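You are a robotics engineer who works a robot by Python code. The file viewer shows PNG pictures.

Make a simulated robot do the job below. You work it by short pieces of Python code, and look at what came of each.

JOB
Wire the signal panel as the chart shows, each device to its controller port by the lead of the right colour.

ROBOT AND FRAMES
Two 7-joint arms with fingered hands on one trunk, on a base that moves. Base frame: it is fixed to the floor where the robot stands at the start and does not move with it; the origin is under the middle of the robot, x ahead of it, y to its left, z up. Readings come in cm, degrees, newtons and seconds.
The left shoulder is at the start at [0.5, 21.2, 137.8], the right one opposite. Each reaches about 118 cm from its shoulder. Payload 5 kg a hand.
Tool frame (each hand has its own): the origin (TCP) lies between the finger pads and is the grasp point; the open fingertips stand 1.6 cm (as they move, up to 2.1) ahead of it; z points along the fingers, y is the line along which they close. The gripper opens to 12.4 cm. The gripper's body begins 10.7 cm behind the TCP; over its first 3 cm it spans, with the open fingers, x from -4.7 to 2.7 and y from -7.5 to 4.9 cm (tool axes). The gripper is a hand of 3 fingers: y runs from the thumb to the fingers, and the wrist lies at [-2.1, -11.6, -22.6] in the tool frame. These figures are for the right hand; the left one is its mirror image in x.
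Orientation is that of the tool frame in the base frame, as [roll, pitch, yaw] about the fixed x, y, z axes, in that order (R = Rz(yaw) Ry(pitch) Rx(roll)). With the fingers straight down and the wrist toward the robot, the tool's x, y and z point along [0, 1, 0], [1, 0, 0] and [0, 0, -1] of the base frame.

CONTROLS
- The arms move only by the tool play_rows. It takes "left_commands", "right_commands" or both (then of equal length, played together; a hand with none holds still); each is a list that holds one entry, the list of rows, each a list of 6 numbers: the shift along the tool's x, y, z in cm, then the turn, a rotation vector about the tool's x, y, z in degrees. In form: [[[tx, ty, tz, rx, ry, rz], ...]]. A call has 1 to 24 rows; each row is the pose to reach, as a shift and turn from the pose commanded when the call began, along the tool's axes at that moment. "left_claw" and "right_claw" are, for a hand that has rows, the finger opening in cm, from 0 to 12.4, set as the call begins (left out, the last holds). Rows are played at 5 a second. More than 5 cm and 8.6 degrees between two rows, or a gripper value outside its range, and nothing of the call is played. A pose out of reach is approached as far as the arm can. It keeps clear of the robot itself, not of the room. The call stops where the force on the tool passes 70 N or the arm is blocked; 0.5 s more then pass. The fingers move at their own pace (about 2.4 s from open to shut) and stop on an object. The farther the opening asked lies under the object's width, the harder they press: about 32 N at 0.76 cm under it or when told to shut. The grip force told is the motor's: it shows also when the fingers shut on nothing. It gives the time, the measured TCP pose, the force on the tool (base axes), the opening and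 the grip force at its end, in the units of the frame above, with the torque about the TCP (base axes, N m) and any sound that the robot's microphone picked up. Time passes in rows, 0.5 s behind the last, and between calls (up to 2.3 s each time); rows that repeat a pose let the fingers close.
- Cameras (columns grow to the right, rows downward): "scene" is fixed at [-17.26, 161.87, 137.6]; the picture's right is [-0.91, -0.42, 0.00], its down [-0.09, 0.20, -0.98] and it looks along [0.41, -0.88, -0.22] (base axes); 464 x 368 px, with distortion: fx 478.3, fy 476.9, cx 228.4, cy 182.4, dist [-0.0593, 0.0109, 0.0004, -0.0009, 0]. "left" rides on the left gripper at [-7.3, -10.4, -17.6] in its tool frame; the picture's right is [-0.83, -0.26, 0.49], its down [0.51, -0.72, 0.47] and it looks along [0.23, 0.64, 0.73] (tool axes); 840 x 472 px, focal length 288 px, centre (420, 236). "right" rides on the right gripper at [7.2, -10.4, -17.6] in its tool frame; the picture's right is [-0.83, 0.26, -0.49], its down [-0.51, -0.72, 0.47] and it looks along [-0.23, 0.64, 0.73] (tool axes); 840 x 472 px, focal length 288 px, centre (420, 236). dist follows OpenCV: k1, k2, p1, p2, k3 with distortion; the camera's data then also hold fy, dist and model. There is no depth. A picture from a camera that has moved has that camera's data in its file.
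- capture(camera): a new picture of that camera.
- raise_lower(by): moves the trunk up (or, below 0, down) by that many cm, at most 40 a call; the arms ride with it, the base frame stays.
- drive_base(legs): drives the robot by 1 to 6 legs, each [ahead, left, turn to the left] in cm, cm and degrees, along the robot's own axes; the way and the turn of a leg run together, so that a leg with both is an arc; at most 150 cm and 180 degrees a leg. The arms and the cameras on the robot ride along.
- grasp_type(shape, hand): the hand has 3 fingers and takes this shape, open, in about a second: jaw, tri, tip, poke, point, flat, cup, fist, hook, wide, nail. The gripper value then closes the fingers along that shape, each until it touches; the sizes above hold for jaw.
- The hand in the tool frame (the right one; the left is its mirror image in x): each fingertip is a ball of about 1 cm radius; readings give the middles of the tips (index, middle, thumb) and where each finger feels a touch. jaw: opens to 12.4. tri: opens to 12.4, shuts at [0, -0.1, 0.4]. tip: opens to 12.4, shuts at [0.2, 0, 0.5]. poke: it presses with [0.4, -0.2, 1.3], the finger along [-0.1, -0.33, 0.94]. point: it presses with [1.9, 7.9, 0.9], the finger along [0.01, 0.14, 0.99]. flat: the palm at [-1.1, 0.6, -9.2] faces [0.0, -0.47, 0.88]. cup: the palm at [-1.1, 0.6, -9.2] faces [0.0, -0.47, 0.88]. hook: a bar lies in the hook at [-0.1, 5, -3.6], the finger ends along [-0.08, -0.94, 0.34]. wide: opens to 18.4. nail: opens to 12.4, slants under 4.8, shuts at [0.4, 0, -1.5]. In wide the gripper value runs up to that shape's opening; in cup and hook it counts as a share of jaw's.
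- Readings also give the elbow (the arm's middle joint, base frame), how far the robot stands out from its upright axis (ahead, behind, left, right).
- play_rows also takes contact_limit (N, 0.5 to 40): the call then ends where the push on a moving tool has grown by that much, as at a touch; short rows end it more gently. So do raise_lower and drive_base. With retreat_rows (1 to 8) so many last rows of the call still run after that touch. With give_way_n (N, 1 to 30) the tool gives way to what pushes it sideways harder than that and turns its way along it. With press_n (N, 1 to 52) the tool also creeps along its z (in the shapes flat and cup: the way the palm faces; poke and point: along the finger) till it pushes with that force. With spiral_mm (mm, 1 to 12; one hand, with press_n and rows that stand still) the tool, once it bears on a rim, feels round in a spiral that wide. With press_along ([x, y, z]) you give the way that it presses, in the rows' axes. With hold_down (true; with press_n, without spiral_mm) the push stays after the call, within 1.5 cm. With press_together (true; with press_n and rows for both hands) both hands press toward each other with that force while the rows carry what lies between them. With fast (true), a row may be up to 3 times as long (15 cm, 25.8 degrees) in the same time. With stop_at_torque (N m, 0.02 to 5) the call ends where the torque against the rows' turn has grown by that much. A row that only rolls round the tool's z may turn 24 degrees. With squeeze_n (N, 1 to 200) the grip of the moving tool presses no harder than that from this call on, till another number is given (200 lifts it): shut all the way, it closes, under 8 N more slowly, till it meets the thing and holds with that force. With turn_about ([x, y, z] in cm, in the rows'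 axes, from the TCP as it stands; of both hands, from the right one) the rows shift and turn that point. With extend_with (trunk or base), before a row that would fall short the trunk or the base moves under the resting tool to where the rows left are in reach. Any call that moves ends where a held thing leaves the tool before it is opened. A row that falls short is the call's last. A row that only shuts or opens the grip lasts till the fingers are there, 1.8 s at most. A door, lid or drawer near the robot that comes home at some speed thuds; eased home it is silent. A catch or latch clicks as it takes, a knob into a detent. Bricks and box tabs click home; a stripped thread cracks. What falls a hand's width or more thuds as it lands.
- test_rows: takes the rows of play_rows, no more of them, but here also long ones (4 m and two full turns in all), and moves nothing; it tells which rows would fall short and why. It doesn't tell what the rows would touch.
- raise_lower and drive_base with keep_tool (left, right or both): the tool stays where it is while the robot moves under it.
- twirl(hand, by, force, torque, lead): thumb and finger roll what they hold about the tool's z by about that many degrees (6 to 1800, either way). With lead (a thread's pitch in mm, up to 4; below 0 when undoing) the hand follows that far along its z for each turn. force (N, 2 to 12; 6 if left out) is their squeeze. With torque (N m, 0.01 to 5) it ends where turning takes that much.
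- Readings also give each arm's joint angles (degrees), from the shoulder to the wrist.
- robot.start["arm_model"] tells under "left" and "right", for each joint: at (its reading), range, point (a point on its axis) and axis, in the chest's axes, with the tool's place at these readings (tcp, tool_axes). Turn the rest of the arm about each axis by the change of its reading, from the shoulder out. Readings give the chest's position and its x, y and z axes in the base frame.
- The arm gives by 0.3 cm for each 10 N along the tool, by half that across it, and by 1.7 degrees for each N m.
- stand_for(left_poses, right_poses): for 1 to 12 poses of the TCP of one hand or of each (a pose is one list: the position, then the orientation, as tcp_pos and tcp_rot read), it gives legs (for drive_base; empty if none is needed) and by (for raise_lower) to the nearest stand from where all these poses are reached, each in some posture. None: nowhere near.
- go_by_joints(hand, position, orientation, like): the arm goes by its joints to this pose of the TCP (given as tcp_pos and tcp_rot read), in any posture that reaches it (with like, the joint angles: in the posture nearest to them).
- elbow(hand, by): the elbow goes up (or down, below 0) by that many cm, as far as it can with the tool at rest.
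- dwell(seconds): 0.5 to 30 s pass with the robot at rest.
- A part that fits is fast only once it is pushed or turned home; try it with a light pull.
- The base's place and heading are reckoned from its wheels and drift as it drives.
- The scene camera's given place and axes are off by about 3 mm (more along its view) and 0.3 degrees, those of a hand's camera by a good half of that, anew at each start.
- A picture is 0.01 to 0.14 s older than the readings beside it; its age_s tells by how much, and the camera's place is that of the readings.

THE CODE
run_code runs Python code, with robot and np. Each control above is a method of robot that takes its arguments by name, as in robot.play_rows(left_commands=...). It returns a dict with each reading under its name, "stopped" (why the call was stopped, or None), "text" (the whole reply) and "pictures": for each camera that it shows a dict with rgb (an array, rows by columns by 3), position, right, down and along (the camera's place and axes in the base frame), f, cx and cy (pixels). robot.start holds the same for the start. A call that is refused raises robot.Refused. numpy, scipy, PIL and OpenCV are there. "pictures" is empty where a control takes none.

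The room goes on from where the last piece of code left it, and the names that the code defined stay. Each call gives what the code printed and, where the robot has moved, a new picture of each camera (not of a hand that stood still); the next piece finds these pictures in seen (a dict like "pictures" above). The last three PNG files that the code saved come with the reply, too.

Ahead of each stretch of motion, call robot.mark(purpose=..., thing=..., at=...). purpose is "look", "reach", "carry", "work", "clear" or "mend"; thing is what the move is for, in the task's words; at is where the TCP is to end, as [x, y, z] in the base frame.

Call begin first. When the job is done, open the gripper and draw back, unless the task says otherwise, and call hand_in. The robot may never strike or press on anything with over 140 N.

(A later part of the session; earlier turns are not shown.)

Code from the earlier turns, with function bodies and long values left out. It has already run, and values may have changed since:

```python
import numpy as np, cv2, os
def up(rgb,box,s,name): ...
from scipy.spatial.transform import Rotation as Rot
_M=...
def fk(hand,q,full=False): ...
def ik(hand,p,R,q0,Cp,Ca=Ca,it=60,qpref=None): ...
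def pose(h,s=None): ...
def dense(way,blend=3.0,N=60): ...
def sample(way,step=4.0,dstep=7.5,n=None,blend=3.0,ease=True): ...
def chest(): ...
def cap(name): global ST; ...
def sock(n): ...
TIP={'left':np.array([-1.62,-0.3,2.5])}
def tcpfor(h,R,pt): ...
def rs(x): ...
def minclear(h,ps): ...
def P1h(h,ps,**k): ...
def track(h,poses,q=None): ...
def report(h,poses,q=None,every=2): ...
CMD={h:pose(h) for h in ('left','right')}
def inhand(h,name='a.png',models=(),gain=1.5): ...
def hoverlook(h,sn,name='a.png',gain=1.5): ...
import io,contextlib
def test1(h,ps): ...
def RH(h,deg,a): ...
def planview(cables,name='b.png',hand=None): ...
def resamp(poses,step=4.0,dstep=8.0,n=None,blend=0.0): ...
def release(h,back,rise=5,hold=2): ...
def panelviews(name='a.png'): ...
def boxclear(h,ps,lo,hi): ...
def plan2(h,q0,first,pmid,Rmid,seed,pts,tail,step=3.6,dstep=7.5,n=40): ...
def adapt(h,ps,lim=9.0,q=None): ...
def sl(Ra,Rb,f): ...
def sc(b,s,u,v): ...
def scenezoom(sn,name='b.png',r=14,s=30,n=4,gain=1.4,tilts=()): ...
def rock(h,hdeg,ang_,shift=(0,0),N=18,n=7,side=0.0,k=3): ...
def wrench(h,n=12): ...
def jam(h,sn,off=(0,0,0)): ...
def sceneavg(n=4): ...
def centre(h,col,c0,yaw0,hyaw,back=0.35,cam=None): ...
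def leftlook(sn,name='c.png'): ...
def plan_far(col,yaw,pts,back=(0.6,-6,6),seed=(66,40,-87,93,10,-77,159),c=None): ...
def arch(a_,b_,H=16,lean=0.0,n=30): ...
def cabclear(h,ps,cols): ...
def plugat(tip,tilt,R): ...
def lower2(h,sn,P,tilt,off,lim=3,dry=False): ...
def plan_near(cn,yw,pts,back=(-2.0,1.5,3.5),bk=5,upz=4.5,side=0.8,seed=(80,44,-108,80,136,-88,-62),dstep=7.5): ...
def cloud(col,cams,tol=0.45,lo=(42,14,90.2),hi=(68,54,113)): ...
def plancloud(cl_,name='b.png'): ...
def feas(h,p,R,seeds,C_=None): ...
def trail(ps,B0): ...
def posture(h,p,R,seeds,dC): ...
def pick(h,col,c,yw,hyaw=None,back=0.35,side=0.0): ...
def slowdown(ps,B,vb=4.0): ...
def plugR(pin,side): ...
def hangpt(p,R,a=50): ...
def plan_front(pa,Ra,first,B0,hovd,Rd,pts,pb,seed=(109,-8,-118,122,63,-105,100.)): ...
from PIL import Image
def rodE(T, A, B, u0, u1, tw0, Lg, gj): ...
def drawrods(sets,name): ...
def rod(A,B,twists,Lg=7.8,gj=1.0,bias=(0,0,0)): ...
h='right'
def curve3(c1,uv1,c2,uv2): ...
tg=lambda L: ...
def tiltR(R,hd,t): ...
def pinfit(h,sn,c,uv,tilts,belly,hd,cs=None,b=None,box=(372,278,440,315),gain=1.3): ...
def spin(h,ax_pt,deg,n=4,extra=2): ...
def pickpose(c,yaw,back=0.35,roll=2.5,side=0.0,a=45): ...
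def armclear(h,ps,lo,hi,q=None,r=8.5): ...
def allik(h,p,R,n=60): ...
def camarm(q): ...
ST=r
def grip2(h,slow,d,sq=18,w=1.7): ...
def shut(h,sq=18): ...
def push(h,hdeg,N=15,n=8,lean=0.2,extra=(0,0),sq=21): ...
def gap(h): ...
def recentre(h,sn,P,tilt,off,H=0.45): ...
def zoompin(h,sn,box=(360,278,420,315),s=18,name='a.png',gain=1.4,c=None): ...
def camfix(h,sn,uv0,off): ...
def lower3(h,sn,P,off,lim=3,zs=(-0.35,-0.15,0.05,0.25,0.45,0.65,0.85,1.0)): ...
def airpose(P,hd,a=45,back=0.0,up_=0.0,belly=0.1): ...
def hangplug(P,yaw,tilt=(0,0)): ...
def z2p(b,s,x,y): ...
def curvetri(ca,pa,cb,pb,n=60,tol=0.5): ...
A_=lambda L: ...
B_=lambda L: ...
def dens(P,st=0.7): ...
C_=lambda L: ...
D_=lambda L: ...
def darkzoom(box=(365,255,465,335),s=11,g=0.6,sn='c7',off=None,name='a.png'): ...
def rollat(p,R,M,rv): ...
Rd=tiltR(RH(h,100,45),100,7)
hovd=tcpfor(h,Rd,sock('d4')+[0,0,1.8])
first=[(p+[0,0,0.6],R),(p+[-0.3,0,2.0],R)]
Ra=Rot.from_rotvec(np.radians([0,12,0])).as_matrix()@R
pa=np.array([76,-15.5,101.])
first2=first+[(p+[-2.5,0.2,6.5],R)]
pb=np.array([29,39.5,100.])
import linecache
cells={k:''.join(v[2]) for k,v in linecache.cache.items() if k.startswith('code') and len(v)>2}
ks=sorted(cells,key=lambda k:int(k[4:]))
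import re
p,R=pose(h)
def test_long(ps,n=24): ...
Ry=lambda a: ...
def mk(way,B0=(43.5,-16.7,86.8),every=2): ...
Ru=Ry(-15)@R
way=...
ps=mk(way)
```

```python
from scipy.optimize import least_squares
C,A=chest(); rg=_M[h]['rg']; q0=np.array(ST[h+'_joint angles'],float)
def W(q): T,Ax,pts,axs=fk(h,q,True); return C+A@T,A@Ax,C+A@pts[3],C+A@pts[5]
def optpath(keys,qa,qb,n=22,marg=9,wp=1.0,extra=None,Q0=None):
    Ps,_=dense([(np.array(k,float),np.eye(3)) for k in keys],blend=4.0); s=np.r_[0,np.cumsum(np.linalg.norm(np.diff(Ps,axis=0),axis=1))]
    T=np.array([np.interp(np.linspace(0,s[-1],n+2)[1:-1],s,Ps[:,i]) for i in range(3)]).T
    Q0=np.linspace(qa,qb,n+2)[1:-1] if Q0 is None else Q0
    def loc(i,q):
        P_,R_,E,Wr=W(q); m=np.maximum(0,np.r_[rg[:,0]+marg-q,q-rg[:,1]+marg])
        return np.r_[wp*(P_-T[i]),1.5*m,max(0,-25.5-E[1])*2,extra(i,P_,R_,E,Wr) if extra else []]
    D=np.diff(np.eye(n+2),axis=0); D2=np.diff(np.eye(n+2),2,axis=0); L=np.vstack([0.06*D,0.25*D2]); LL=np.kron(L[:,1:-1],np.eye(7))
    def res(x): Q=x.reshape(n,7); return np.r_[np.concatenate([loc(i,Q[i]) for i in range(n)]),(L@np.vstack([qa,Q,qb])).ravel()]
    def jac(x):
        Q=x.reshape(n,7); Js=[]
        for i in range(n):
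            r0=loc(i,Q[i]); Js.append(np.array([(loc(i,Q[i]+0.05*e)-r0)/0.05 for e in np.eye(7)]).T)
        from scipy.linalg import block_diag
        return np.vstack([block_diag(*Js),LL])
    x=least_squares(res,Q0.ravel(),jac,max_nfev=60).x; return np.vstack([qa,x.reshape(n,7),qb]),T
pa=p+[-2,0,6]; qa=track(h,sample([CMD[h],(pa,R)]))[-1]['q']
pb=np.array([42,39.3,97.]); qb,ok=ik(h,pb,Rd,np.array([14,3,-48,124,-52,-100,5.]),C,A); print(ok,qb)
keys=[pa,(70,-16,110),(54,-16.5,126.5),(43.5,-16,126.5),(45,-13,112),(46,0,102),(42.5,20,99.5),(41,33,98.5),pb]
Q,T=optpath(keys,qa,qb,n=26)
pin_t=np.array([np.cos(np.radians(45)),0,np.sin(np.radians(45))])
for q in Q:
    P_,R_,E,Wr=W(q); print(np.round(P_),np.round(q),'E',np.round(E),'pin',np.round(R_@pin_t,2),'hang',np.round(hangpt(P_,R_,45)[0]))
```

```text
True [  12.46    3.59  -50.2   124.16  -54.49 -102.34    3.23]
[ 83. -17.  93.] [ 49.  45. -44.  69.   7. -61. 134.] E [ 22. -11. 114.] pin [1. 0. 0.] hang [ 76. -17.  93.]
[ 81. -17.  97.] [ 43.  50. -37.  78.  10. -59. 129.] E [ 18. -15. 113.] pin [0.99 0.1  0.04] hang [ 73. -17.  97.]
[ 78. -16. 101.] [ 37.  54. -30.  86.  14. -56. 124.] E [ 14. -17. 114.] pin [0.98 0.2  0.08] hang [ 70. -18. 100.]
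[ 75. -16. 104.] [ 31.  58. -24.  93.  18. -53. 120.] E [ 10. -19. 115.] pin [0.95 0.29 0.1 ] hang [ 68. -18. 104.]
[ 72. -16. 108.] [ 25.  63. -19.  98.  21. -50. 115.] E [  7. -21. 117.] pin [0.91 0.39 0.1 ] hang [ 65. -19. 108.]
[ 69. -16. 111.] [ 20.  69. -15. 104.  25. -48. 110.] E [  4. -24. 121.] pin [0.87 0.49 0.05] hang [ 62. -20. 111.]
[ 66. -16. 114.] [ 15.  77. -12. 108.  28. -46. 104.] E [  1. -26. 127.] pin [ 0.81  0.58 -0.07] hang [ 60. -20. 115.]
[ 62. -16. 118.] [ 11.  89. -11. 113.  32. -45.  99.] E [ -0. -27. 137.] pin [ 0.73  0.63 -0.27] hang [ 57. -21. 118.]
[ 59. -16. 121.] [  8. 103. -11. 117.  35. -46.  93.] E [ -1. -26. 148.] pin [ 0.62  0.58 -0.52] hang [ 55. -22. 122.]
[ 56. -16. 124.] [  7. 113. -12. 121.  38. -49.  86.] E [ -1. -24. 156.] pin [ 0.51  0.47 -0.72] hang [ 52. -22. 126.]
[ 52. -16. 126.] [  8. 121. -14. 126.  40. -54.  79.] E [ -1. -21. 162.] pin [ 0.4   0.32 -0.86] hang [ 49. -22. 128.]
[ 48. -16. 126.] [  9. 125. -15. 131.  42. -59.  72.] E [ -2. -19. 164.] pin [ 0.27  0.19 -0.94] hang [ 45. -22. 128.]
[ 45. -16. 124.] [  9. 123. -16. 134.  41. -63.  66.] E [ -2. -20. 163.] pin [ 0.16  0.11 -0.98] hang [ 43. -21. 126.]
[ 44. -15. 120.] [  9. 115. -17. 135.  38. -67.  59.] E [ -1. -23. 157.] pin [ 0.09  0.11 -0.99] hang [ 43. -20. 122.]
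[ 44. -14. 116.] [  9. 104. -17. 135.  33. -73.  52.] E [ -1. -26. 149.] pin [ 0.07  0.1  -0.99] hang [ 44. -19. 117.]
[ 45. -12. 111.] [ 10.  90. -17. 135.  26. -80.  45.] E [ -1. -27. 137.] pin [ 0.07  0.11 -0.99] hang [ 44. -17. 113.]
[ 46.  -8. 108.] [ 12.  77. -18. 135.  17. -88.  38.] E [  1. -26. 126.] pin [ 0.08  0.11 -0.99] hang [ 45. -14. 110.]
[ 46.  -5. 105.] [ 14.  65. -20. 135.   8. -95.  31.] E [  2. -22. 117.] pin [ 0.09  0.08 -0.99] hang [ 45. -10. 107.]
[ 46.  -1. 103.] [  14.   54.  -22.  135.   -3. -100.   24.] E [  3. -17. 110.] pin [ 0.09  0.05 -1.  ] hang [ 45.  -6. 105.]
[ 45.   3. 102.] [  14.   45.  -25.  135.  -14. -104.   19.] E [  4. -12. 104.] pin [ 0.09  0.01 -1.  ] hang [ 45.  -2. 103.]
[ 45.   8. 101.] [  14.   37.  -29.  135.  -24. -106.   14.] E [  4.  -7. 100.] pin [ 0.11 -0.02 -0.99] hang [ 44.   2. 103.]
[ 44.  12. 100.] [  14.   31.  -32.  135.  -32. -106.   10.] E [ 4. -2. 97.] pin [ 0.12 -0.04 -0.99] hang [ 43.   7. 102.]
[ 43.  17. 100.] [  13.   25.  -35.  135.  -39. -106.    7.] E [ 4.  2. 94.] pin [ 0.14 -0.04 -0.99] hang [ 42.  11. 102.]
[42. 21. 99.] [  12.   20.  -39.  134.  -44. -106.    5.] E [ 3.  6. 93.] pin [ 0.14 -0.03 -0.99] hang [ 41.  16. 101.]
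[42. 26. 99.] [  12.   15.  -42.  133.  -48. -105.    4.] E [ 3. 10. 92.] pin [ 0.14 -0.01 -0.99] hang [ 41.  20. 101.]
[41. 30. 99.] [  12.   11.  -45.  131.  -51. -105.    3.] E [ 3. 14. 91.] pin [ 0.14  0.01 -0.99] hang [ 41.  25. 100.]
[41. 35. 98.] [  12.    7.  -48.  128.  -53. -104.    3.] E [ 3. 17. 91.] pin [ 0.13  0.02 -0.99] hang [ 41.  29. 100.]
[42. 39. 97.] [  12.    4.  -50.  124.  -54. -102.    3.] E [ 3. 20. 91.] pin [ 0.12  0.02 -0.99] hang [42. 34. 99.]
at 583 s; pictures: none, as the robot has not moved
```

```python
Ru=Ry(-3)@R
keys=[pa,(70,-16,110),(54,-17,126.5),(43,-17,126),(45,-15,112),(47,-2,102),(43,20,99.5),(41,33,98.5),pb]
def extra(i,P_,R_,E,Wr):
    w=0.25 if i<=12 else 0.0
    return np.r_[w*np.degrees(Rot.from_matrix(R_@Ru.T).as_rotvec())*[0.6,0.6,1.0],max(0,E[2]-145)*0.3]
Q,T=optpath(keys,qa,qb,n=26,extra=extra,marg=8)
way=[W(q)[:2] for q in Q]
ps=sample([CMD[h],(p+[-0.1,0,1.5],R)]+way+[(hovd+[-4,0,0.8],Rd)],step=4.0,dstep=7.5,blend=1.5); tr=track(h,ps); B=trail(ps,(43.5,-16.7,86.8))
for i,t in enumerate(tr):
    if i%2==0 or not t['ok']: print(i,t['ok'],np.round(ps[i][0]),np.round(t['q']),round(t['dq']),'E',np.round(t['E']),'pin',np.round(ps[i][1]@pin_t,1),'hang',np.round(hangpt(*ps[i],45)[0]),'B',np.round(B[i]))
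print(len(ps),test_long(ps),minclear(h,ps),min(armclear(h,ps,(38.85,-20,82),(93,150,86.2))),min(armclear(h,ps,(24,-41,60),(40,-25,107))))
```

```text
0 True [ 85. -17.  89.] [ 50.  41. -46.  61.   4. -56. 135.] 3 E [ 24.  -9. 112.] pin [1. 0. 0.] hang [ 78. -17.  89.] B [ 44. -17.  87.]
2 True [ 81. -16.  96.] [ 47.  48. -43.  76.   8. -64. 135.] 8 E [ 20. -14. 114.] pin [1. 0. 0.] hang [ 74. -16.  96.] B [ 44. -17.  87.]
4 True [ 76. -16. 102.] [ 44.  56. -41.  89.  11. -71. 137.] 6 E [ 16. -18. 117.] pin [1. 0. 0.] hang [ 69. -16. 102.] B [ 44. -17.  87.]
6 True [ 71. -16. 108.] [ 42.  63. -38. 101.  16. -76. 138.] 5 E [ 12. -21. 120.] pin [1. 0. 0.] hang [ 64. -16. 108.] B [ 44. -17.  87.]
8 True [ 66. -16. 114.] [ 40.  71. -35. 110.  21. -80. 140.] 5 E [  8. -24. 125.] pin [ 1. -0.  0.] hang [ 59. -16. 114.] B [ 44. -17.  87.]
10 True [ 60. -17. 120.] [ 38.  82. -32. 119.  29. -81. 143.] 5 E [  3. -26. 132.] pin [1.  0.  0.1] hang [ 53. -17. 120.] B [ 44. -17.  87.]
12 True [ 54. -17. 125.] [ 36.  96. -32. 127.  35. -76. 152.] 8 E [ -3. -27. 142.] pin [1.  0.  0.1] hang [ 47. -17. 125.] B [ 44. -17.  87.]
14 True [ 47. -17. 126.] [ 39. 111. -41. 135.  38. -68. 161.] 6 E [-10. -25. 152.] pin [1.  0.  0.1] hang [ 40. -17. 126.] B [ 40. -17.  87.]
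16 True [ 44. -16. 119.] [ 36. 110. -46. 136.  37. -67. 161.] 2 E [ -9. -25. 152.] pin [ 1.  0. -0.] hang [ 37. -16. 119.] B [ 40. -17.  87.]
18 True [ 45. -13. 111.] [ 31. 101. -43. 134.  37. -73. 153.] 5 E [ -4. -27. 145.] pin [ 1.   0.1 -0.2] hang [ 38. -14. 112.] B [ 40. -17.  87.]
20 True [ 46.  -8. 106.] [ 29.  87. -40. 133.  33. -87. 137.] 8 E [  0. -27. 135.] pin [ 0.9  0.2 -0.4] hang [ 39.  -9. 107.] B [ 40. -17.  87.]
22 True [ 47.  -1. 102.] [  33.   73.  -44.  133.   26. -100.  121.] 8 E [  5. -25. 125.] pin [ 0.8  0.3 -0.5] hang [ 40.  -4. 103.] B [ 40. -17.  87.]
24 True [ 46.   6. 101.] [  39.   63.  -51.  135.   18. -111.  108.] 6 E [ 11. -21. 119.] pin [ 0.7  0.3 -0.7] hang [ 40.   2. 102.] B [ 40. -17.  87.]
25 False [ 45.   9. 101.] [  43.   59.  -57.  136.   15. -115.  103.] 6 E [ 14. -19. 117.] pin [ 0.6  0.3 -0.7] hang [ 40.   5. 102.] B [ 40. -17.  87.]
26 False [ 44.  13. 100.] [  59.   58.  -77.  136.   20. -115.  107.] 20 E [ 19. -18. 121.] pin [ 0.5  0.3 -0.8] hang [ 39.   8. 102.] B [ 40. -17.  87.]
27 False [ 44.  16. 100.] [  80.   53. -101.  136.   28. -115.  115.] 24 E [ 26. -15. 128.] pin [ 0.5  0.3 -0.8] hang [ 39.  11. 101.] B [ 40. -17.  87.]
28 False [ 43.  20. 100.] [  89.   45. -113.  136.   33. -115.  119.] 12 E [ 32. -11. 132.] pin [ 0.4  0.3 -0.9] hang [ 39.  15. 101.] B [ 40. -17.  87.]
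29 False [43. 23. 99.] [  94.   38. -119.  135.   37. -115.  119.] 7 E [ 36.  -6. 134.] pin [ 0.3  0.3 -0.9] hang [ 39.  18. 101.] B [ 40. -14.  87.]
30 True [42. 26. 99.] [  96.   30. -122.  134.   39. -115.  118.] 7 E [ 39.  -1. 136.] pin [ 0.3  0.3 -0.9] hang [ 39.  21. 101.] B [ 40. -11.  87.]
32 True [42. 33. 98.] [  98.   18. -125.  130.   43. -115.  113.] 6 E [ 43.   9. 137.] pin [ 0.2  0.2 -1. ] hang [ 40.  27. 100.] B [40. -5. 87.]
34 True [42. 39. 97.] [  98.    7. -128.  125.   43. -115.  104.] 5 E [ 44.  18. 137.] pin [ 0.1  0.  -1. ] hang [42. 33. 99.] B [40.  1. 87.]
36 every row is in reach
right fingertips at the last pose, as now bent (base frame): [[44.7, 39.5, 96.2], [41.6, 43.1, 102.2], [41.9, 39.0, 96.1]] {'chart': (18.1, 22, 0), 'wall': (6.4, 6, 0), 'panel': (4.5, 0, 35), 'table': (1.8, 6, 0)} 11.7 5.5
at 583 s; pictures: scene
```

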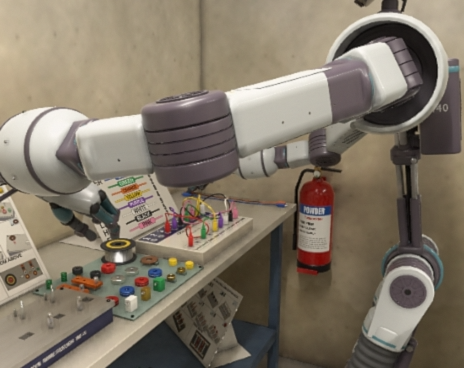

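```python
Ru=Ry(-4)@R; top=np.array([41.5,-16.5,127.5])
ps1=sample([CMD[h],(p+[-0.1,0,2.0],R),(np.array([72,-16.3,107.]),Ru),(np.array([53,-16.7,127.5]),Ru),(top,Ru)],step=3.6,dstep=7,blend=4)
ps1=[(p+[0,0,0.6],R)]+ps1; ps1=slowdown(ps1,trail(ps1,(43.5,-16.7,86.8)),2.2)
tr=track(h,ps1); B=trail(ps1,(43.5,-16.7,86.8))
for i,t in enumerate(tr):
    if i%2==0 or i==len(tr)-1: print(i,t['ok'],np.round(ps1[i][0]),np.round(t['q']),round(t['dq']),'E',np.round(t['E']),'B',np.round(B[i]))
print(len(ps1),test_long(ps1))
qt=tr[-1]['q']
def extra(i,P_,R_,E,Wr):
    H=hangpt(P_,R_,45)[0]; return np.r_[max(0,-16.5-H[1])*2,max(0,H[0]-42.5)]
keys=[top,(42,-13,117),(44.5,-5,106),(45,6,101),(43,20,99.5),(41.5,33,98.5),pb]
Q,T=optpath(keys,qt,qb,n=20,extra=extra,marg=12,wp=0.6)
way=[W(q)[:2] for q in Q]
ps2=sample(way,step=4.0,dstep=7.8,blend=1.5); tr=track(h,ps2,qt)
for i,t in enumerate(tr):
    if i%2==0 or not t['ok']: print(i,t['ok'],np.round(ps2[i][0]),np.round(t['q']),round(t['dq']),'E',np.round(t['E']),'pin',np.round(ps2[i][1]@pin_t,1),'hang',np.round(hangpt(*ps2[i],45)[0]))
print(len(ps2),test_long(ps1+ps2),minclear(h,ps2))
```

```text
0 True [ 85. -17.  88.] [ 50.  40. -46.  58.   4. -55. 136.] 1 E [ 24.  -8. 112.] B [ 44. -17.  87.]
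2 True [ 83. -17.  92.] [ 48.  44. -45.  68.   6. -60. 136.] 8 E [ 22. -11. 113.] B [ 44. -17.  87.]
4 True [ 79. -16.  98.] [ 45.  51. -43.  81.   8. -66. 137.] 6 E [ 18. -15. 115.] B [ 44. -17.  87.]
6 True [ 75. -16. 103.] [ 43.  58. -40.  92.  11. -71. 138.] 5 E [ 14. -19. 117.] B [ 44. -17.  87.]
8 True [ 70. -16. 109.] [ 40.  65. -38. 102.  15. -75. 140.] 5 E [ 11. -22. 121.] B [ 44. -17.  87.]
10 True [ 66. -16. 114.] [ 38.  72. -35. 111.  20. -78. 142.] 4 E [  7. -24. 125.] B [ 44. -17.  87.]
12 True [ 61. -17. 119.] [ 37.  81. -32. 118.  26. -80. 145.] 4 E [  3. -26. 131.] B [ 44. -17.  87.]
14 True [ 56. -17. 124.] [ 36.  90. -31. 124.  33. -79. 148.] 5 E [ -1. -27. 138.] B [ 44. -17.  87.]
16 True [ 52. -17. 127.] [ 37. 101. -33. 130.  38. -75. 153.] 5 E [ -5. -27. 146.] B [ 45. -17.  88.]
18 True [ 48. -17. 127.] [ 40. 110. -38. 135.  40. -70. 159.] 4 E [ -9. -25. 151.] B [ 40. -17.  89.]
20 True [ 43. -17. 128.] [ 43. 117. -45. 140.  39. -66. 163.] 4 E [-14. -23. 155.] B [ 36. -17.  89.]
21 True [ 42. -16. 128.] [ 44. 119. -47. 141.  38. -64. 164.] 2 E [-15. -22. 156.] B [ 34. -17.  89.]
22 every row is in reach
right fingertips at the last pose, as now bent (base frame): [[42.7, -17.9, 127.9], [36.1, -16.4, 131.7], [42.4, -15.1, 128.0]]
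0 True [ 42. -17. 126.] [ 42. 118. -45. 139.  43. -64. 160.] 5 E [-14. -23. 156.] pin [1. 0. 0.] hang [ 35. -17. 126.]
2 True [ 44. -16. 122.] [ 35. 113. -36. 132.  60. -67. 144.] 8 E [-10. -24. 154.] pin [ 1.   0.1 -0.2] hang [ 36. -16. 123.]
4 True [ 43. -14. 119.] [ 29. 110. -30. 130.  67. -71. 128.] 8 E [ -7. -25. 153.] pin [ 0.9  0.2 -0.4] hang [ 36. -15. 120.]
6 True [ 42. -12. 116.] [ 23. 106. -24. 128.  68. -76. 114.] 7 E [ -4. -26. 150.] pin [ 0.7  0.3 -0.6] hang [ 36. -15. 117.]
8 True [ 42. -10. 114.] [ 16. 101. -17. 128.  64. -79. 101.] 7 E [ -2. -27. 146.] pin [ 0.6  0.5 -0.7] hang [ 37. -14. 115.]
10 True [ 44.  -7. 109.] [ 11.  86.  -9. 129.  54. -87.  84.] 10 E [ -0. -27. 135.] pin [ 0.4  0.5 -0.7] hang [ 39. -12. 111.]
12 True [ 45.  -3. 105.] [ 18.  74. -19. 132.  37. -91.  72.] 10 E [  2. -25. 125.] pin [ 0.3  0.5 -0.8] hang [ 42.  -9. 106.]
14 True [ 47.   3. 100.] [  24.   61.  -34.  133.   13. -101.   68.] 13 E [  6. -20. 115.] pin [ 0.3  0.4 -0.9] hang [ 43.  -3. 101.]
16 False [46. 11. 99.] [  29.   46.  -46.  132.  -11. -115.   56.] 12 E [ 12. -12. 106.] pin [ 0.3  0.2 -0.9] hang [ 42.   6. 101.]
17 False [ 45.  14. 100.] [  17.   27.  -33.  132.  -35. -115.   31.] 26 E [ 7.  1. 96.] pin [ 0.3  0.1 -0.9] hang [ 41.   9. 101.]
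18 True [ 43.  18. 100.] [  16.   21.  -35.  132.  -44. -115.   23.] 9 E [ 7.  6. 94.] pin [ 0.3  0.1 -1. ] hang [ 40.  13. 101.]
20 True [42. 26. 99.] [  17.   15.  -44.  129.  -50. -115.   15.] 4 E [ 7. 11. 92.] pin [ 0.2  0.  -1. ] hang [ 40.  21. 101.]
22 True [42. 34. 98.] [  18.   11.  -52.  127.  -50. -113.   12.] 4 E [ 8. 14. 92.] pin [ 0.2  0.  -1. ] hang [ 41.  28. 100.]
24 True [42. 39. 97.] [  19.    9.  -56.  124.  -49. -110.    9.] 2 E [ 9. 16. 92.] pin [ 0.1  0.  -1. ] hang [42. 34. 99.]
25 every row is in reach
right fingertips at the last pose, as now bent (base frame): [[43.5, 39.2, 97.1], [40.4, 42.9, 103.1], [40.7, 38.8, 97.0]] {'chart': (27.0, 8, 16), 'wall': (40.7, 11, 14), 'panel': (5.5, 6, 24), 'table': (9.1, 0, 24)}
at 583 s; pictures: scene
```

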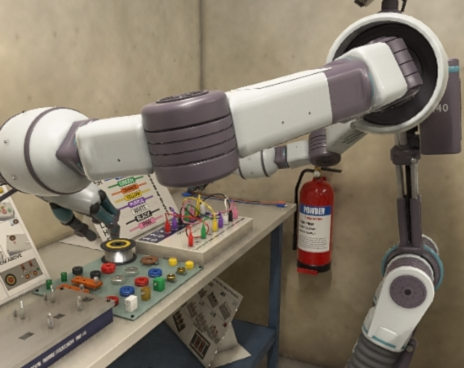

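```python
robot.mark(purpose='carry',thing='orange lead plug to WIRE socket',at=[float(x) for x in hovd])
r=P1h(h,ps1[:7]); print(gap(h),r[h+'_fingertips'])
tc=inhand(h,'a.png',gain=1.3)
```

```text
right err [0.1  0.11 0.01] 0.43
t 585.7 stopped: None
right p [74.92, -16.25, 103.24] rot [-176.8, -47.9, -2.0] F [0.4, -0.9, 0.4] w 0.99 g 8.0 q [42.7, 57.7, -40.2, 92.0, 11.3, -71.1, 137.8] elb [14.51, -18.64, 117.5]
  | right_touch: [[0.2, 0.76, 0.55], -, [0.22, -0.66, 0.37]]
  | right joints allow a turn about the tool's z of: [180.0, -90.0]
  | stops so far: 1
0.9336666477294244 [[0.27, 1.45, 0.5], [-1.17, -0.32, -7.2], [0.07, -1.47, 0.3]]
at 586 s; pictures: scene, right, a.png
```

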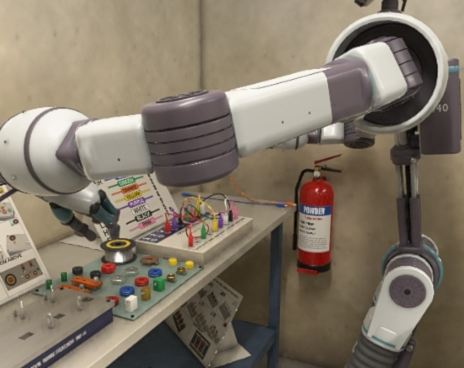

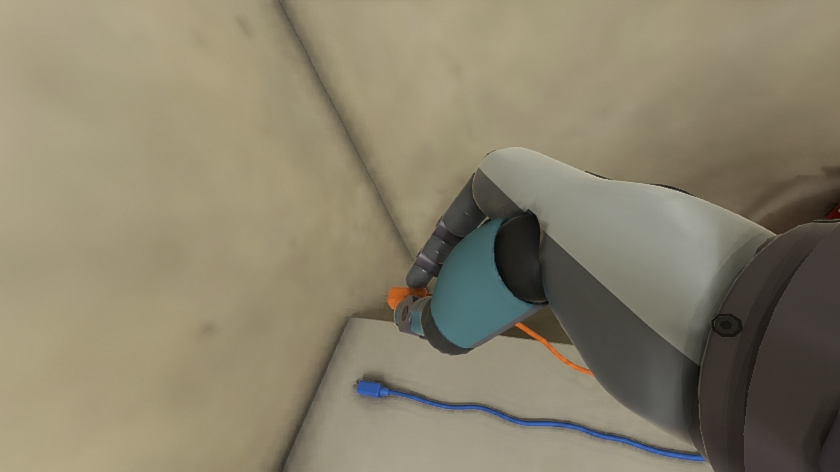

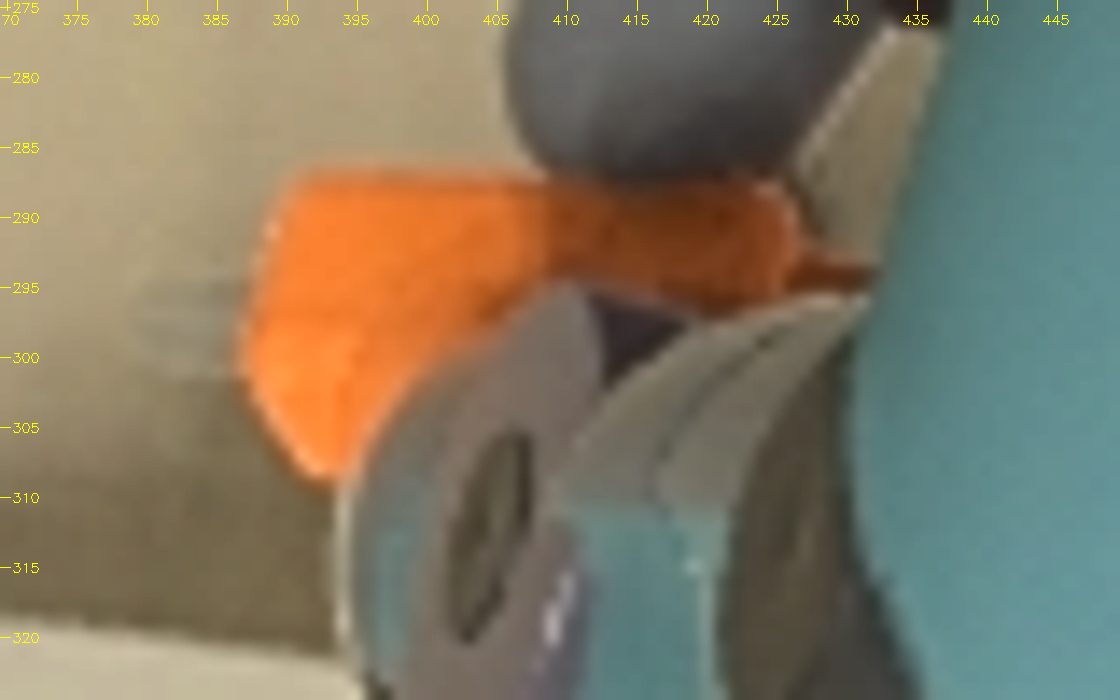

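```python
rest=sample([CMD[h]]+ps1[7:],step=3.0,dstep=7,blend=1.0); print(len(rest),test1(h,rest))
r=P1h(h,rest); print(gap(h),r[h+'_fingertips'])
ims=[]
for i in range(4):
    c_,r_=cap('scene'); ims.append(cv2.resize(np.asarray(c_['rgb'])[130:250,260:330],None,fx=4,fy=4,interpolation=cv2.INTER_CUBIC))
Image.fromarray(np.hstack(ims)).save('b.png'); tc=inhand(h,'a.png',gain=1.3)
```

```text
16 every row is in reach
right err [0.52 0.27 0.58] 0.61
t 590.1 stopped: None
right p [42.02, -16.23, 128.08] rot [-176.4, -48.6, -2.3] F [0.2, -0.3, 0.2] w 1.13 g 7.9 q [45.7, 118.0, -46.4, 140.5, 40.6, -65.9, 160.8] elb [-15.07, -22.97, 155.44]
  | right_touch: [[0.2, 0.61, 0.48], -, [0.22, -0.67, 0.39]]
  | right joints allow a turn about the tool's z of: [40.0, -90.0]
  | stops so far: 1
0.8259688604087625 [[0.3, 1.42, 0.49], [-1.17, -0.32, -7.2], [0.21, -1.4, 0.33]]
at 591 s; pictures: scene, right, b.png, a.png
```

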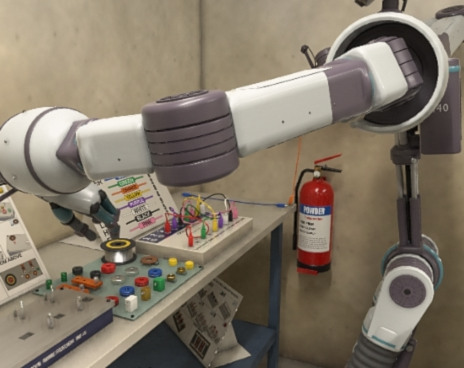

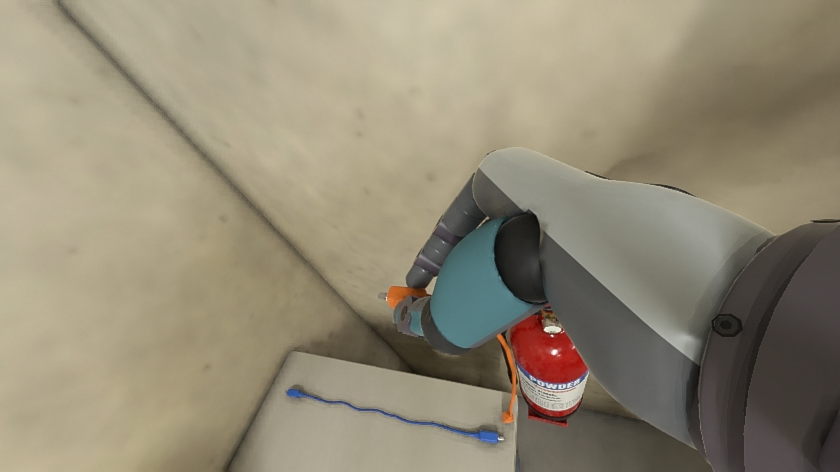

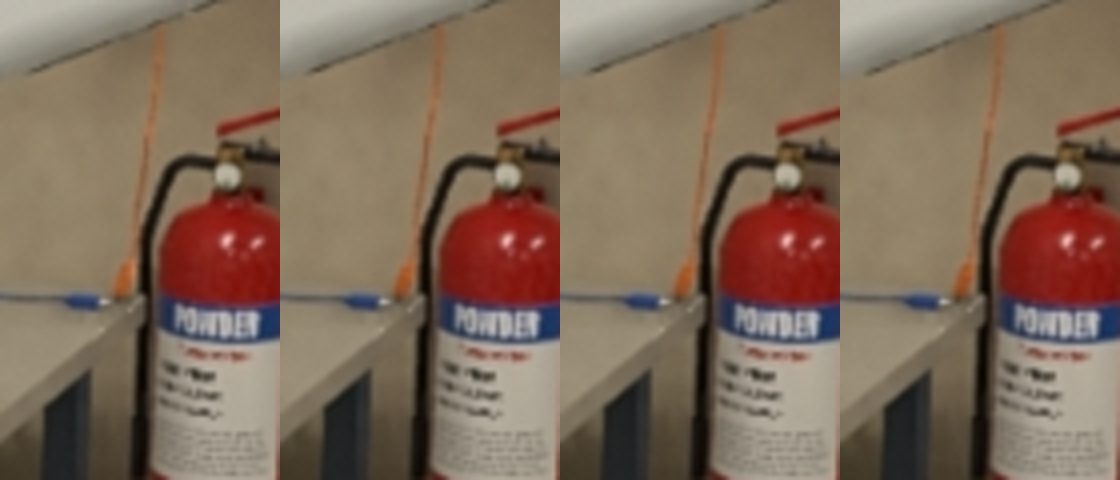

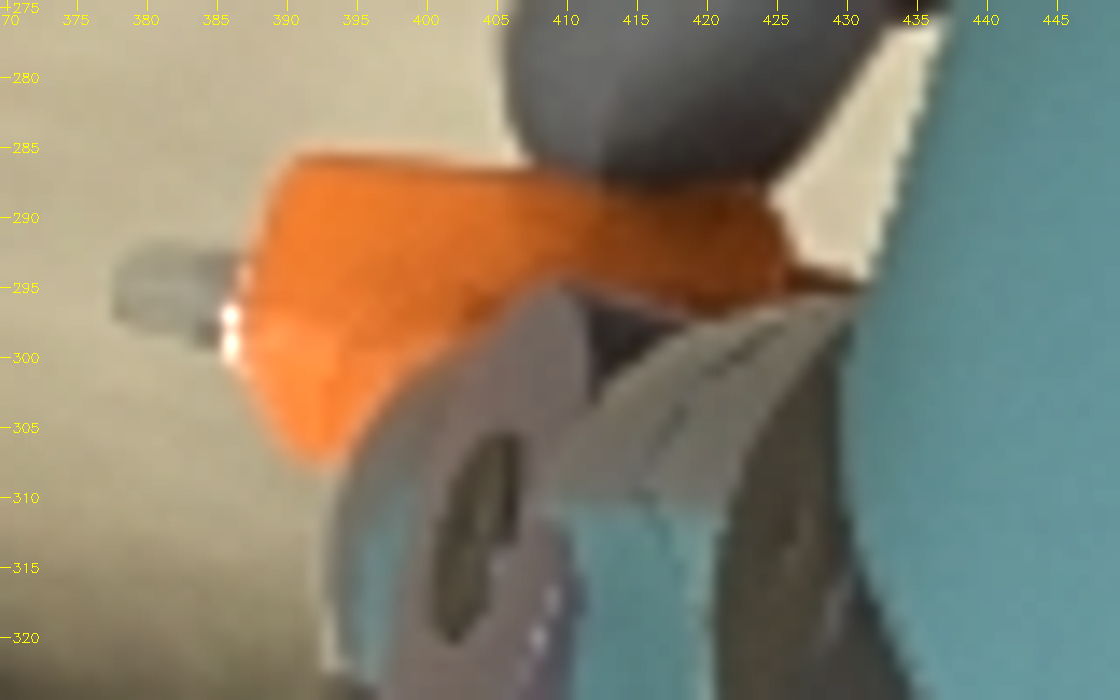

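```python
p,R=CMD[h]; print(p); qn=np.array(ST[h+'_joint angles'])
top2=np.array([41.6,-16.0,130.0]); qt=track(h,[(top2,R)])[-1]['q']
keys=[top2,(42,-13,118),(44.5,-5,106),(45,6,101),(43,20,99.5),(41.5,33,98.5),pb]
Q,T=optpath(keys,qt,qb,n=20,extra=extra,marg=12,wp=0.6,Q0=Q[1:-1])
way=[W(q)[:2] for q in Q]
ps2=[(top2,R),(top2,R)]+adapt(h,sample(way,step=3.6,dstep=7.8,blend=1.5),12,qt); tr=track(h,ps2)
for i,t in enumerate(tr):
    if i%2==0 or not t['ok']: print(i,t['ok'],np.round(ps2[i][0]),np.round(t['q']),round(t['dq']),'E',np.round(t['E']),'pin',np.round(ps2[i][1]@pin_t,1),'hang',np.round(hangpt(*ps2[i],45)[0]))
print(len(ps2),test_long(ps2),minclear(h,ps2)); print(test1(h,ps2[:14]))
```

```text
[ 42.02 -16.23 128.08]
0 True [ 42. -16. 130.] [ 46. 119. -44. 141.  44. -66. 159.] 3 E [-16. -22. 156.] pin [1.  0.  0.1] hang [ 34. -16. 130.]
2 True [ 42. -16. 129.] [ 44. 118. -42. 139.  48. -66. 155.] 4 E [-15. -23. 156.] pin [1. 0. 0.] hang [ 35. -16. 129.]
4 True [ 44. -16. 125.] [ 37. 113. -35. 132.  62. -69. 140.] 8 E [-10. -24. 154.] pin [ 1.   0.1 -0.2] hang [ 36. -16. 125.]
6 True [ 43. -14. 122.] [ 31. 110. -29. 130.  68. -74. 125.] 7 E [ -8. -25. 153.] pin [ 0.9  0.2 -0.4] hang [ 36. -16. 122.]
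8 True [ 42. -13. 119.] [ 25. 107. -23. 129.  68. -78. 112.] 7 E [ -5. -26. 151.] pin [ 0.7  0.3 -0.6] hang [ 36. -15. 120.]
10 True [ 42. -11. 116.] [ 18. 102. -17. 129.  64. -82.  99.] 6 E [ -2. -26. 147.] pin [ 0.6  0.4 -0.7] hang [ 37. -15. 117.]
12 True [ 43.  -9. 112.] [ 10.  89.  -7. 129.  55. -88.  84.] 9 E [ -0. -27. 137.] pin [ 0.4  0.5 -0.8] hang [ 39. -14. 113.]
14 True [ 45.  -5. 106.] [ 17.  76. -16. 131.  39. -92.  71.] 8 E [  2. -26. 126.] pin [ 0.3  0.5 -0.8] hang [ 41. -10. 108.]
16 True [ 46.  -0. 101.] [ 22.  65. -29. 132.  19. -98.  67.] 10 E [  5. -22. 118.] pin [ 0.3  0.4 -0.9] hang [ 43.  -6. 103.]
18 True [46.  6. 99.] [  29.   53.  -43.  132.   -1. -111.   62.] 9 E [ 10. -16. 111.] pin [ 0.3  0.2 -0.9] hang [ 43.   1. 101.]
19 False [46.  9. 99.] [  29.   47.  -46.  132.  -10. -115.   56.] 8 E [ 12. -13. 107.] pin [ 0.3  0.2 -0.9] hang [ 42.   4. 101.]
20 False [ 45.  12. 100.] [  19.   33.  -33.  132.  -28. -115.   36.] 20 E [ 8. -4. 98.] pin [ 0.3  0.1 -0.9] hang [ 42.   7. 101.]
21 False [ 44.  14. 100.] [  17.   27.  -33.  132.  -36. -115.   30.] 8 E [ 7.  0. 96.] pin [ 0.3  0.1 -0.9] hang [ 41.   9. 101.]
22 True [ 44.  17. 100.] [  16.   22.  -36.  132.  -43. -115.   23.] 7 E [ 7.  4. 94.] pin [ 0.3  0.1 -1. ] hang [ 40.  12. 101.]
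24 True [42. 24. 99.] [  17.   16.  -43.  130.  -50. -115.   16.] 4 E [ 7.  9. 93.] pin [ 0.2  0.  -1. ] hang [ 40.  19. 101.]
26 True [42. 31. 99.] [  18.   13.  -50.  128.  -50. -114.   13.] 3 E [ 8. 13. 92.] pin [ 0.2  0.  -1. ] hang [ 40.  25. 100.]
28 True [42. 38. 97.] [  19.   10.  -55.  125.  -49. -111.   10.] 3 E [ 9. 15. 92.] pin [ 0.1  0.  -1. ] hang [42. 32. 99.]
30 every row is in reach
right fingertips at the last pose, as now bent (base frame): [[43.6, 38.8, 96.2], [40.4, 42.8, 102.5], [40.7, 38.4, 96.1]] {'chart': (27.2, 8, 19), 'wall': (40.7, 11, 17), 'panel': (5.5, 6, 29), 'table': (9.1, 0, 29)}
every row is in reach
at 591 s; pictures: scene
```

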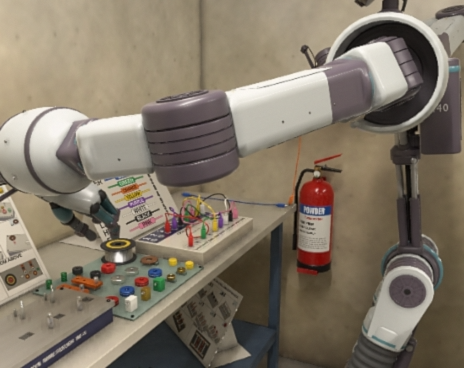

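```python
r=P1h(h,ps2[:16]); print(gap(h),r[h+'_fingertips'])
cs=cap('scene')[0]; up(cs['rgb'],(220,130,340,300),5,'b.png'); tc=inhand(h,'a.png',gain=1.3)
print(test1(h,ps2[16:])); tr=report(h,ps2[16:],every=2)
```

```text
right err [ 0.06 -0.67  0.03] 0.48
t 595.0 stopped: None
right p [45.64, -3.29, 103.86] rot [176.7, 10.9, 59.7] F [0.3, 1.3, -0.7] w 1.18 g 7.9 q [18.4, 71.5, -21.9, 131.9, 29.0, -93.4, 69.0] elb [2.4, -24.17, 122.44]
  | right_touch: [[0.33, 0.68, 0.51], -, [0.12, -0.76, 0.42]]
  | right joints allow a turn about the tool's z of: [30.0, -250.0]
  | stops so far: 1
0.8259688604087625 [[0.3, 1.42, 0.49], [-1.17, -0.32, -7.2], [0.21, -1.4, 0.33]]
every row is in reach
0 ok [ 46.  -0. 101.] [ 22.  65. -29. 132.  19. -98.  67.] dq 10 E [  5. -22. 118.] W [ 36.   9. 122.]
2 ok [46.  6. 99.] [  29.   53.  -43.  132.   -1. -111.   62.] dq 9 E [ 10. -16. 111.] W [ 35.  20. 118.]
3 FAIL [46.  9. 99.] [  29.   48.  -46.  132.  -10. -115.   56.] dq 8 E [ 12. -13. 108.] W [ 34.  24. 117.]
4 FAIL [ 45.  12. 100.] [  19.   33.  -34.  132.  -28. -115.   37.] dq 20 E [ 8. -4. 99.] W [ 34.  27. 116.]
5 FAIL [ 44.  14. 100.] [  17.   28.  -34.  132.  -35. -115.   30.] dq 8 E [ 7.  0. 96.] W [ 33.  30. 116.]
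6 ok [ 44.  17. 100.] [  16.   22.  -36.  132.  -43. -115.   23.] dq 7 E [ 7.  4. 94.] W [ 32.  33. 116.]
8 ok [42. 24. 99.] [  17.   16.  -43.  130.  -49. -115.   16.] dq 4 E [ 7.  9. 93.] W [ 30.  40. 115.]
10 ok [42. 31. 99.] [  18.   13.  -50.  128.  -50. -114.   13.] dq 3 E [ 8. 12. 92.] W [ 28.  45. 114.]
12 ok [42. 38. 97.] [  19.   10.  -55.  125.  -49. -111.   10.] dq 3 E [ 9. 15. 92.] W [ 26.  50. 113.]
13 ok [42. 39. 97.] [  20.    9.  -57.  124.  -48. -110.   10.] dq 1 E [ 9. 16. 92.] W [ 26.  51. 113.]
{'chart': (27.2, 8, 3), 'wall': (40.7, 11, 1), 'panel': (5.5, 6, 13), 'table': (9.1, 0, 13)}
at 596 s; pictures: scene, right, b.png, a.png
```

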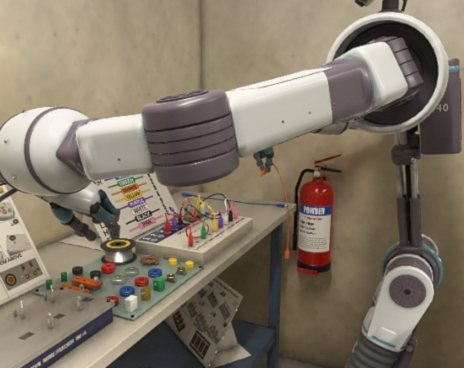

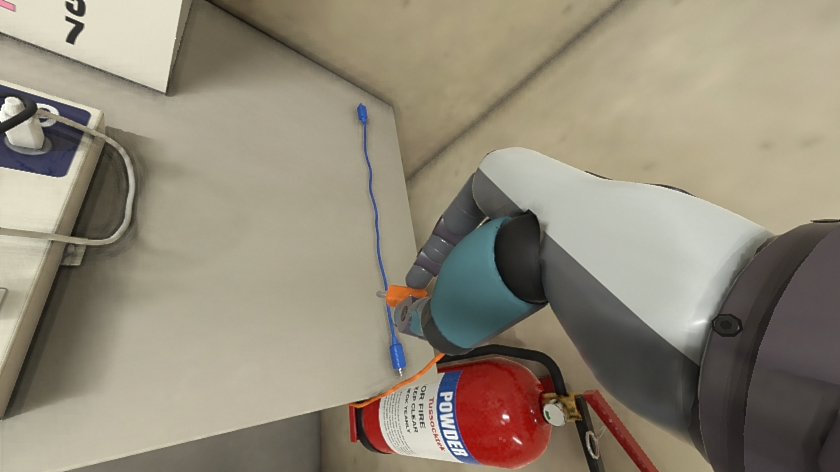

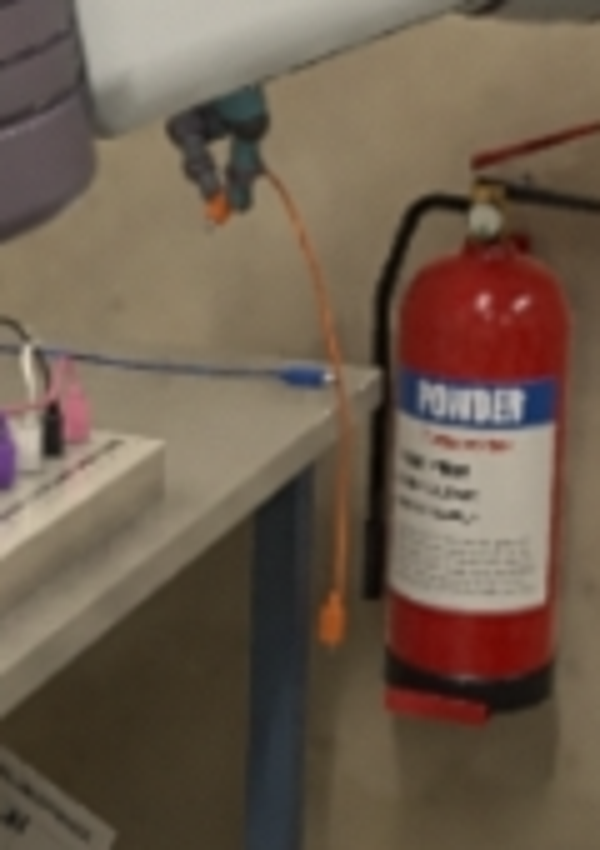

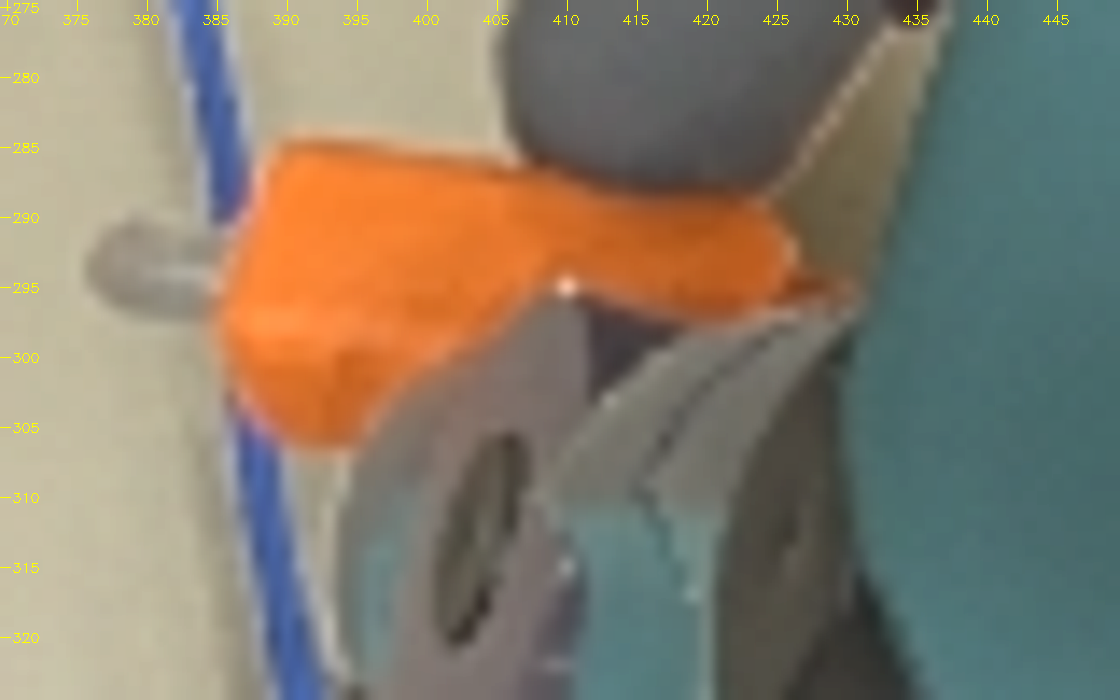

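```python
Rd=tiltR(RH(h,101,36),101,7); TIP[h]=np.array([2.45,-0.35,2.55])
pb=tcpfor(h,Rd,sock('d4')+[-4.5,0,2.6]); qn=np.array(ST[h+'_joint angles']); C,A=chest()
qb,ok=ik(h,pb,Rd,np.array([14,3,-48,124,-52,-100,5.]),C,A); print(ok,qb,pb)
p,R=CMD[h]
Q,T=optpath([p,(45,7,101),(43,20,100),(41.5,32,99),pb],qn,qb,n=10,marg=14,wp=0.6)
way=[W(q)[:2] for q in Q]; way[0]=(p,R)
ps=adapt(h,sample(way,step=3.3,dstep=7.5,blend=1.5),12); tr=report(h,ps,every=2); t_=test1(h,ps); print(len(ps),t_)
if t_.startswith('every'):
    r=P1h(h,ps); print(gap(h)); cam,c=hoverlook(h,'d4',gain=1.2); cs=sceneavg(3); up(cs['rgb'],(150,165,290,320),6,'b.png')
    cl=cap('left')[0]; up(cl['rgb'],(280,340,440,472),6,'c.png')
```

```text
True [  14.14    4.22  -53.67  118.57  -60.18 -102.47    2.23] [42.99 39.56 96.1 ]
0 ok [ 46.  -3. 103.] [ 20.  69. -25. 132.  24. -95.  67.] dq 5 E [  3. -24. 121.] W [ 36.   6. 124.]
2 ok [ 48.  -0. 100.] [ 25.  62. -37. 131.   5. -99.  58.] dq 9 E [  6. -21. 116.] W [ 36.  12. 119.]
4 ok [48.  4. 99.] [  29.   55.  -49.  131.  -14. -106.   50.] dq 10 E [ 10. -17. 112.] W [ 34.  20. 114.]
6 ok [46. 10. 99.] [  32.   48.  -61.  130.  -32. -114.   40.] dq 8 E [ 13. -13. 108.] W [ 31.  28. 110.]
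7 FAIL [ 45.  13. 100.] [  29.   43.  -61.  130.  -41. -115.   32.] dq 10 E [ 12.  -9. 104.] W [ 30.  31. 109.]
8 ok [ 44.  16. 100.] [  26.   37.  -60.  130.  -49. -115.   25.] dq 8 E [ 11.  -6. 101.] W [ 28.  34. 108.]
10 ok [ 43.  22. 100.] [  24.   29.  -62.  128.  -57. -115.   16.] dq 4 E [11.  0. 97.] W [ 26.  40. 108.]
12 ok [42. 29. 99.] [  24.   22.  -64.  126.  -58. -115.   12.] dq 3 E [12.  6. 95.] W [ 25.  46. 109.]
14 ok [42. 35. 98.] [  25.   16.  -64.  122.  -54. -114.   11.] dq 3 E [13. 11. 94.] W [ 26.  50. 109.]
16 ok [43. 40. 96.] [  25.   11.  -64.  119.  -50. -114.   10.] dq 2 E [13. 15. 94.] W [ 27.  54. 110.]
{'chart': (25.8, 8, 5), 'wall': (38.6, 11, 3), 'panel': (4.6, 0, 16), 'table': (8.3, 0, 16)}
17 every row is in reach
right err [-0.24 -0.03 -0.33] 0.61
t 602.9 stopped: None
right p [42.74, 39.53, 95.76] rot [169.0, 53.4, 92.5] F [0.7, 0.0, 0.0] w 1.18 g 8.2 q [12.6, 3.4, -52.5, 118.9, -61.0, -101.0, 1.0] elb [3.6, 20.61, 90.56]
  | right_touch: [[0.2, 0.69, 0.53], -, [0.16, -0.71, 0.35]]
  | right joints allow a turn about the tool's z of: [70.0, -70.0]
  | stops so far: 1
0.8259688604087625
reloc [('c1', [0.18, -0.42]), ('d2', [0.16, -0.46]), ('d4', [0.18, -0.5])] [-0.04  0.39 -0.05  0.05 -0.01 -0.  ] 0.13590448732441018
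at 604 s; pictures: scene, right, a.png, b.png, c.png
```

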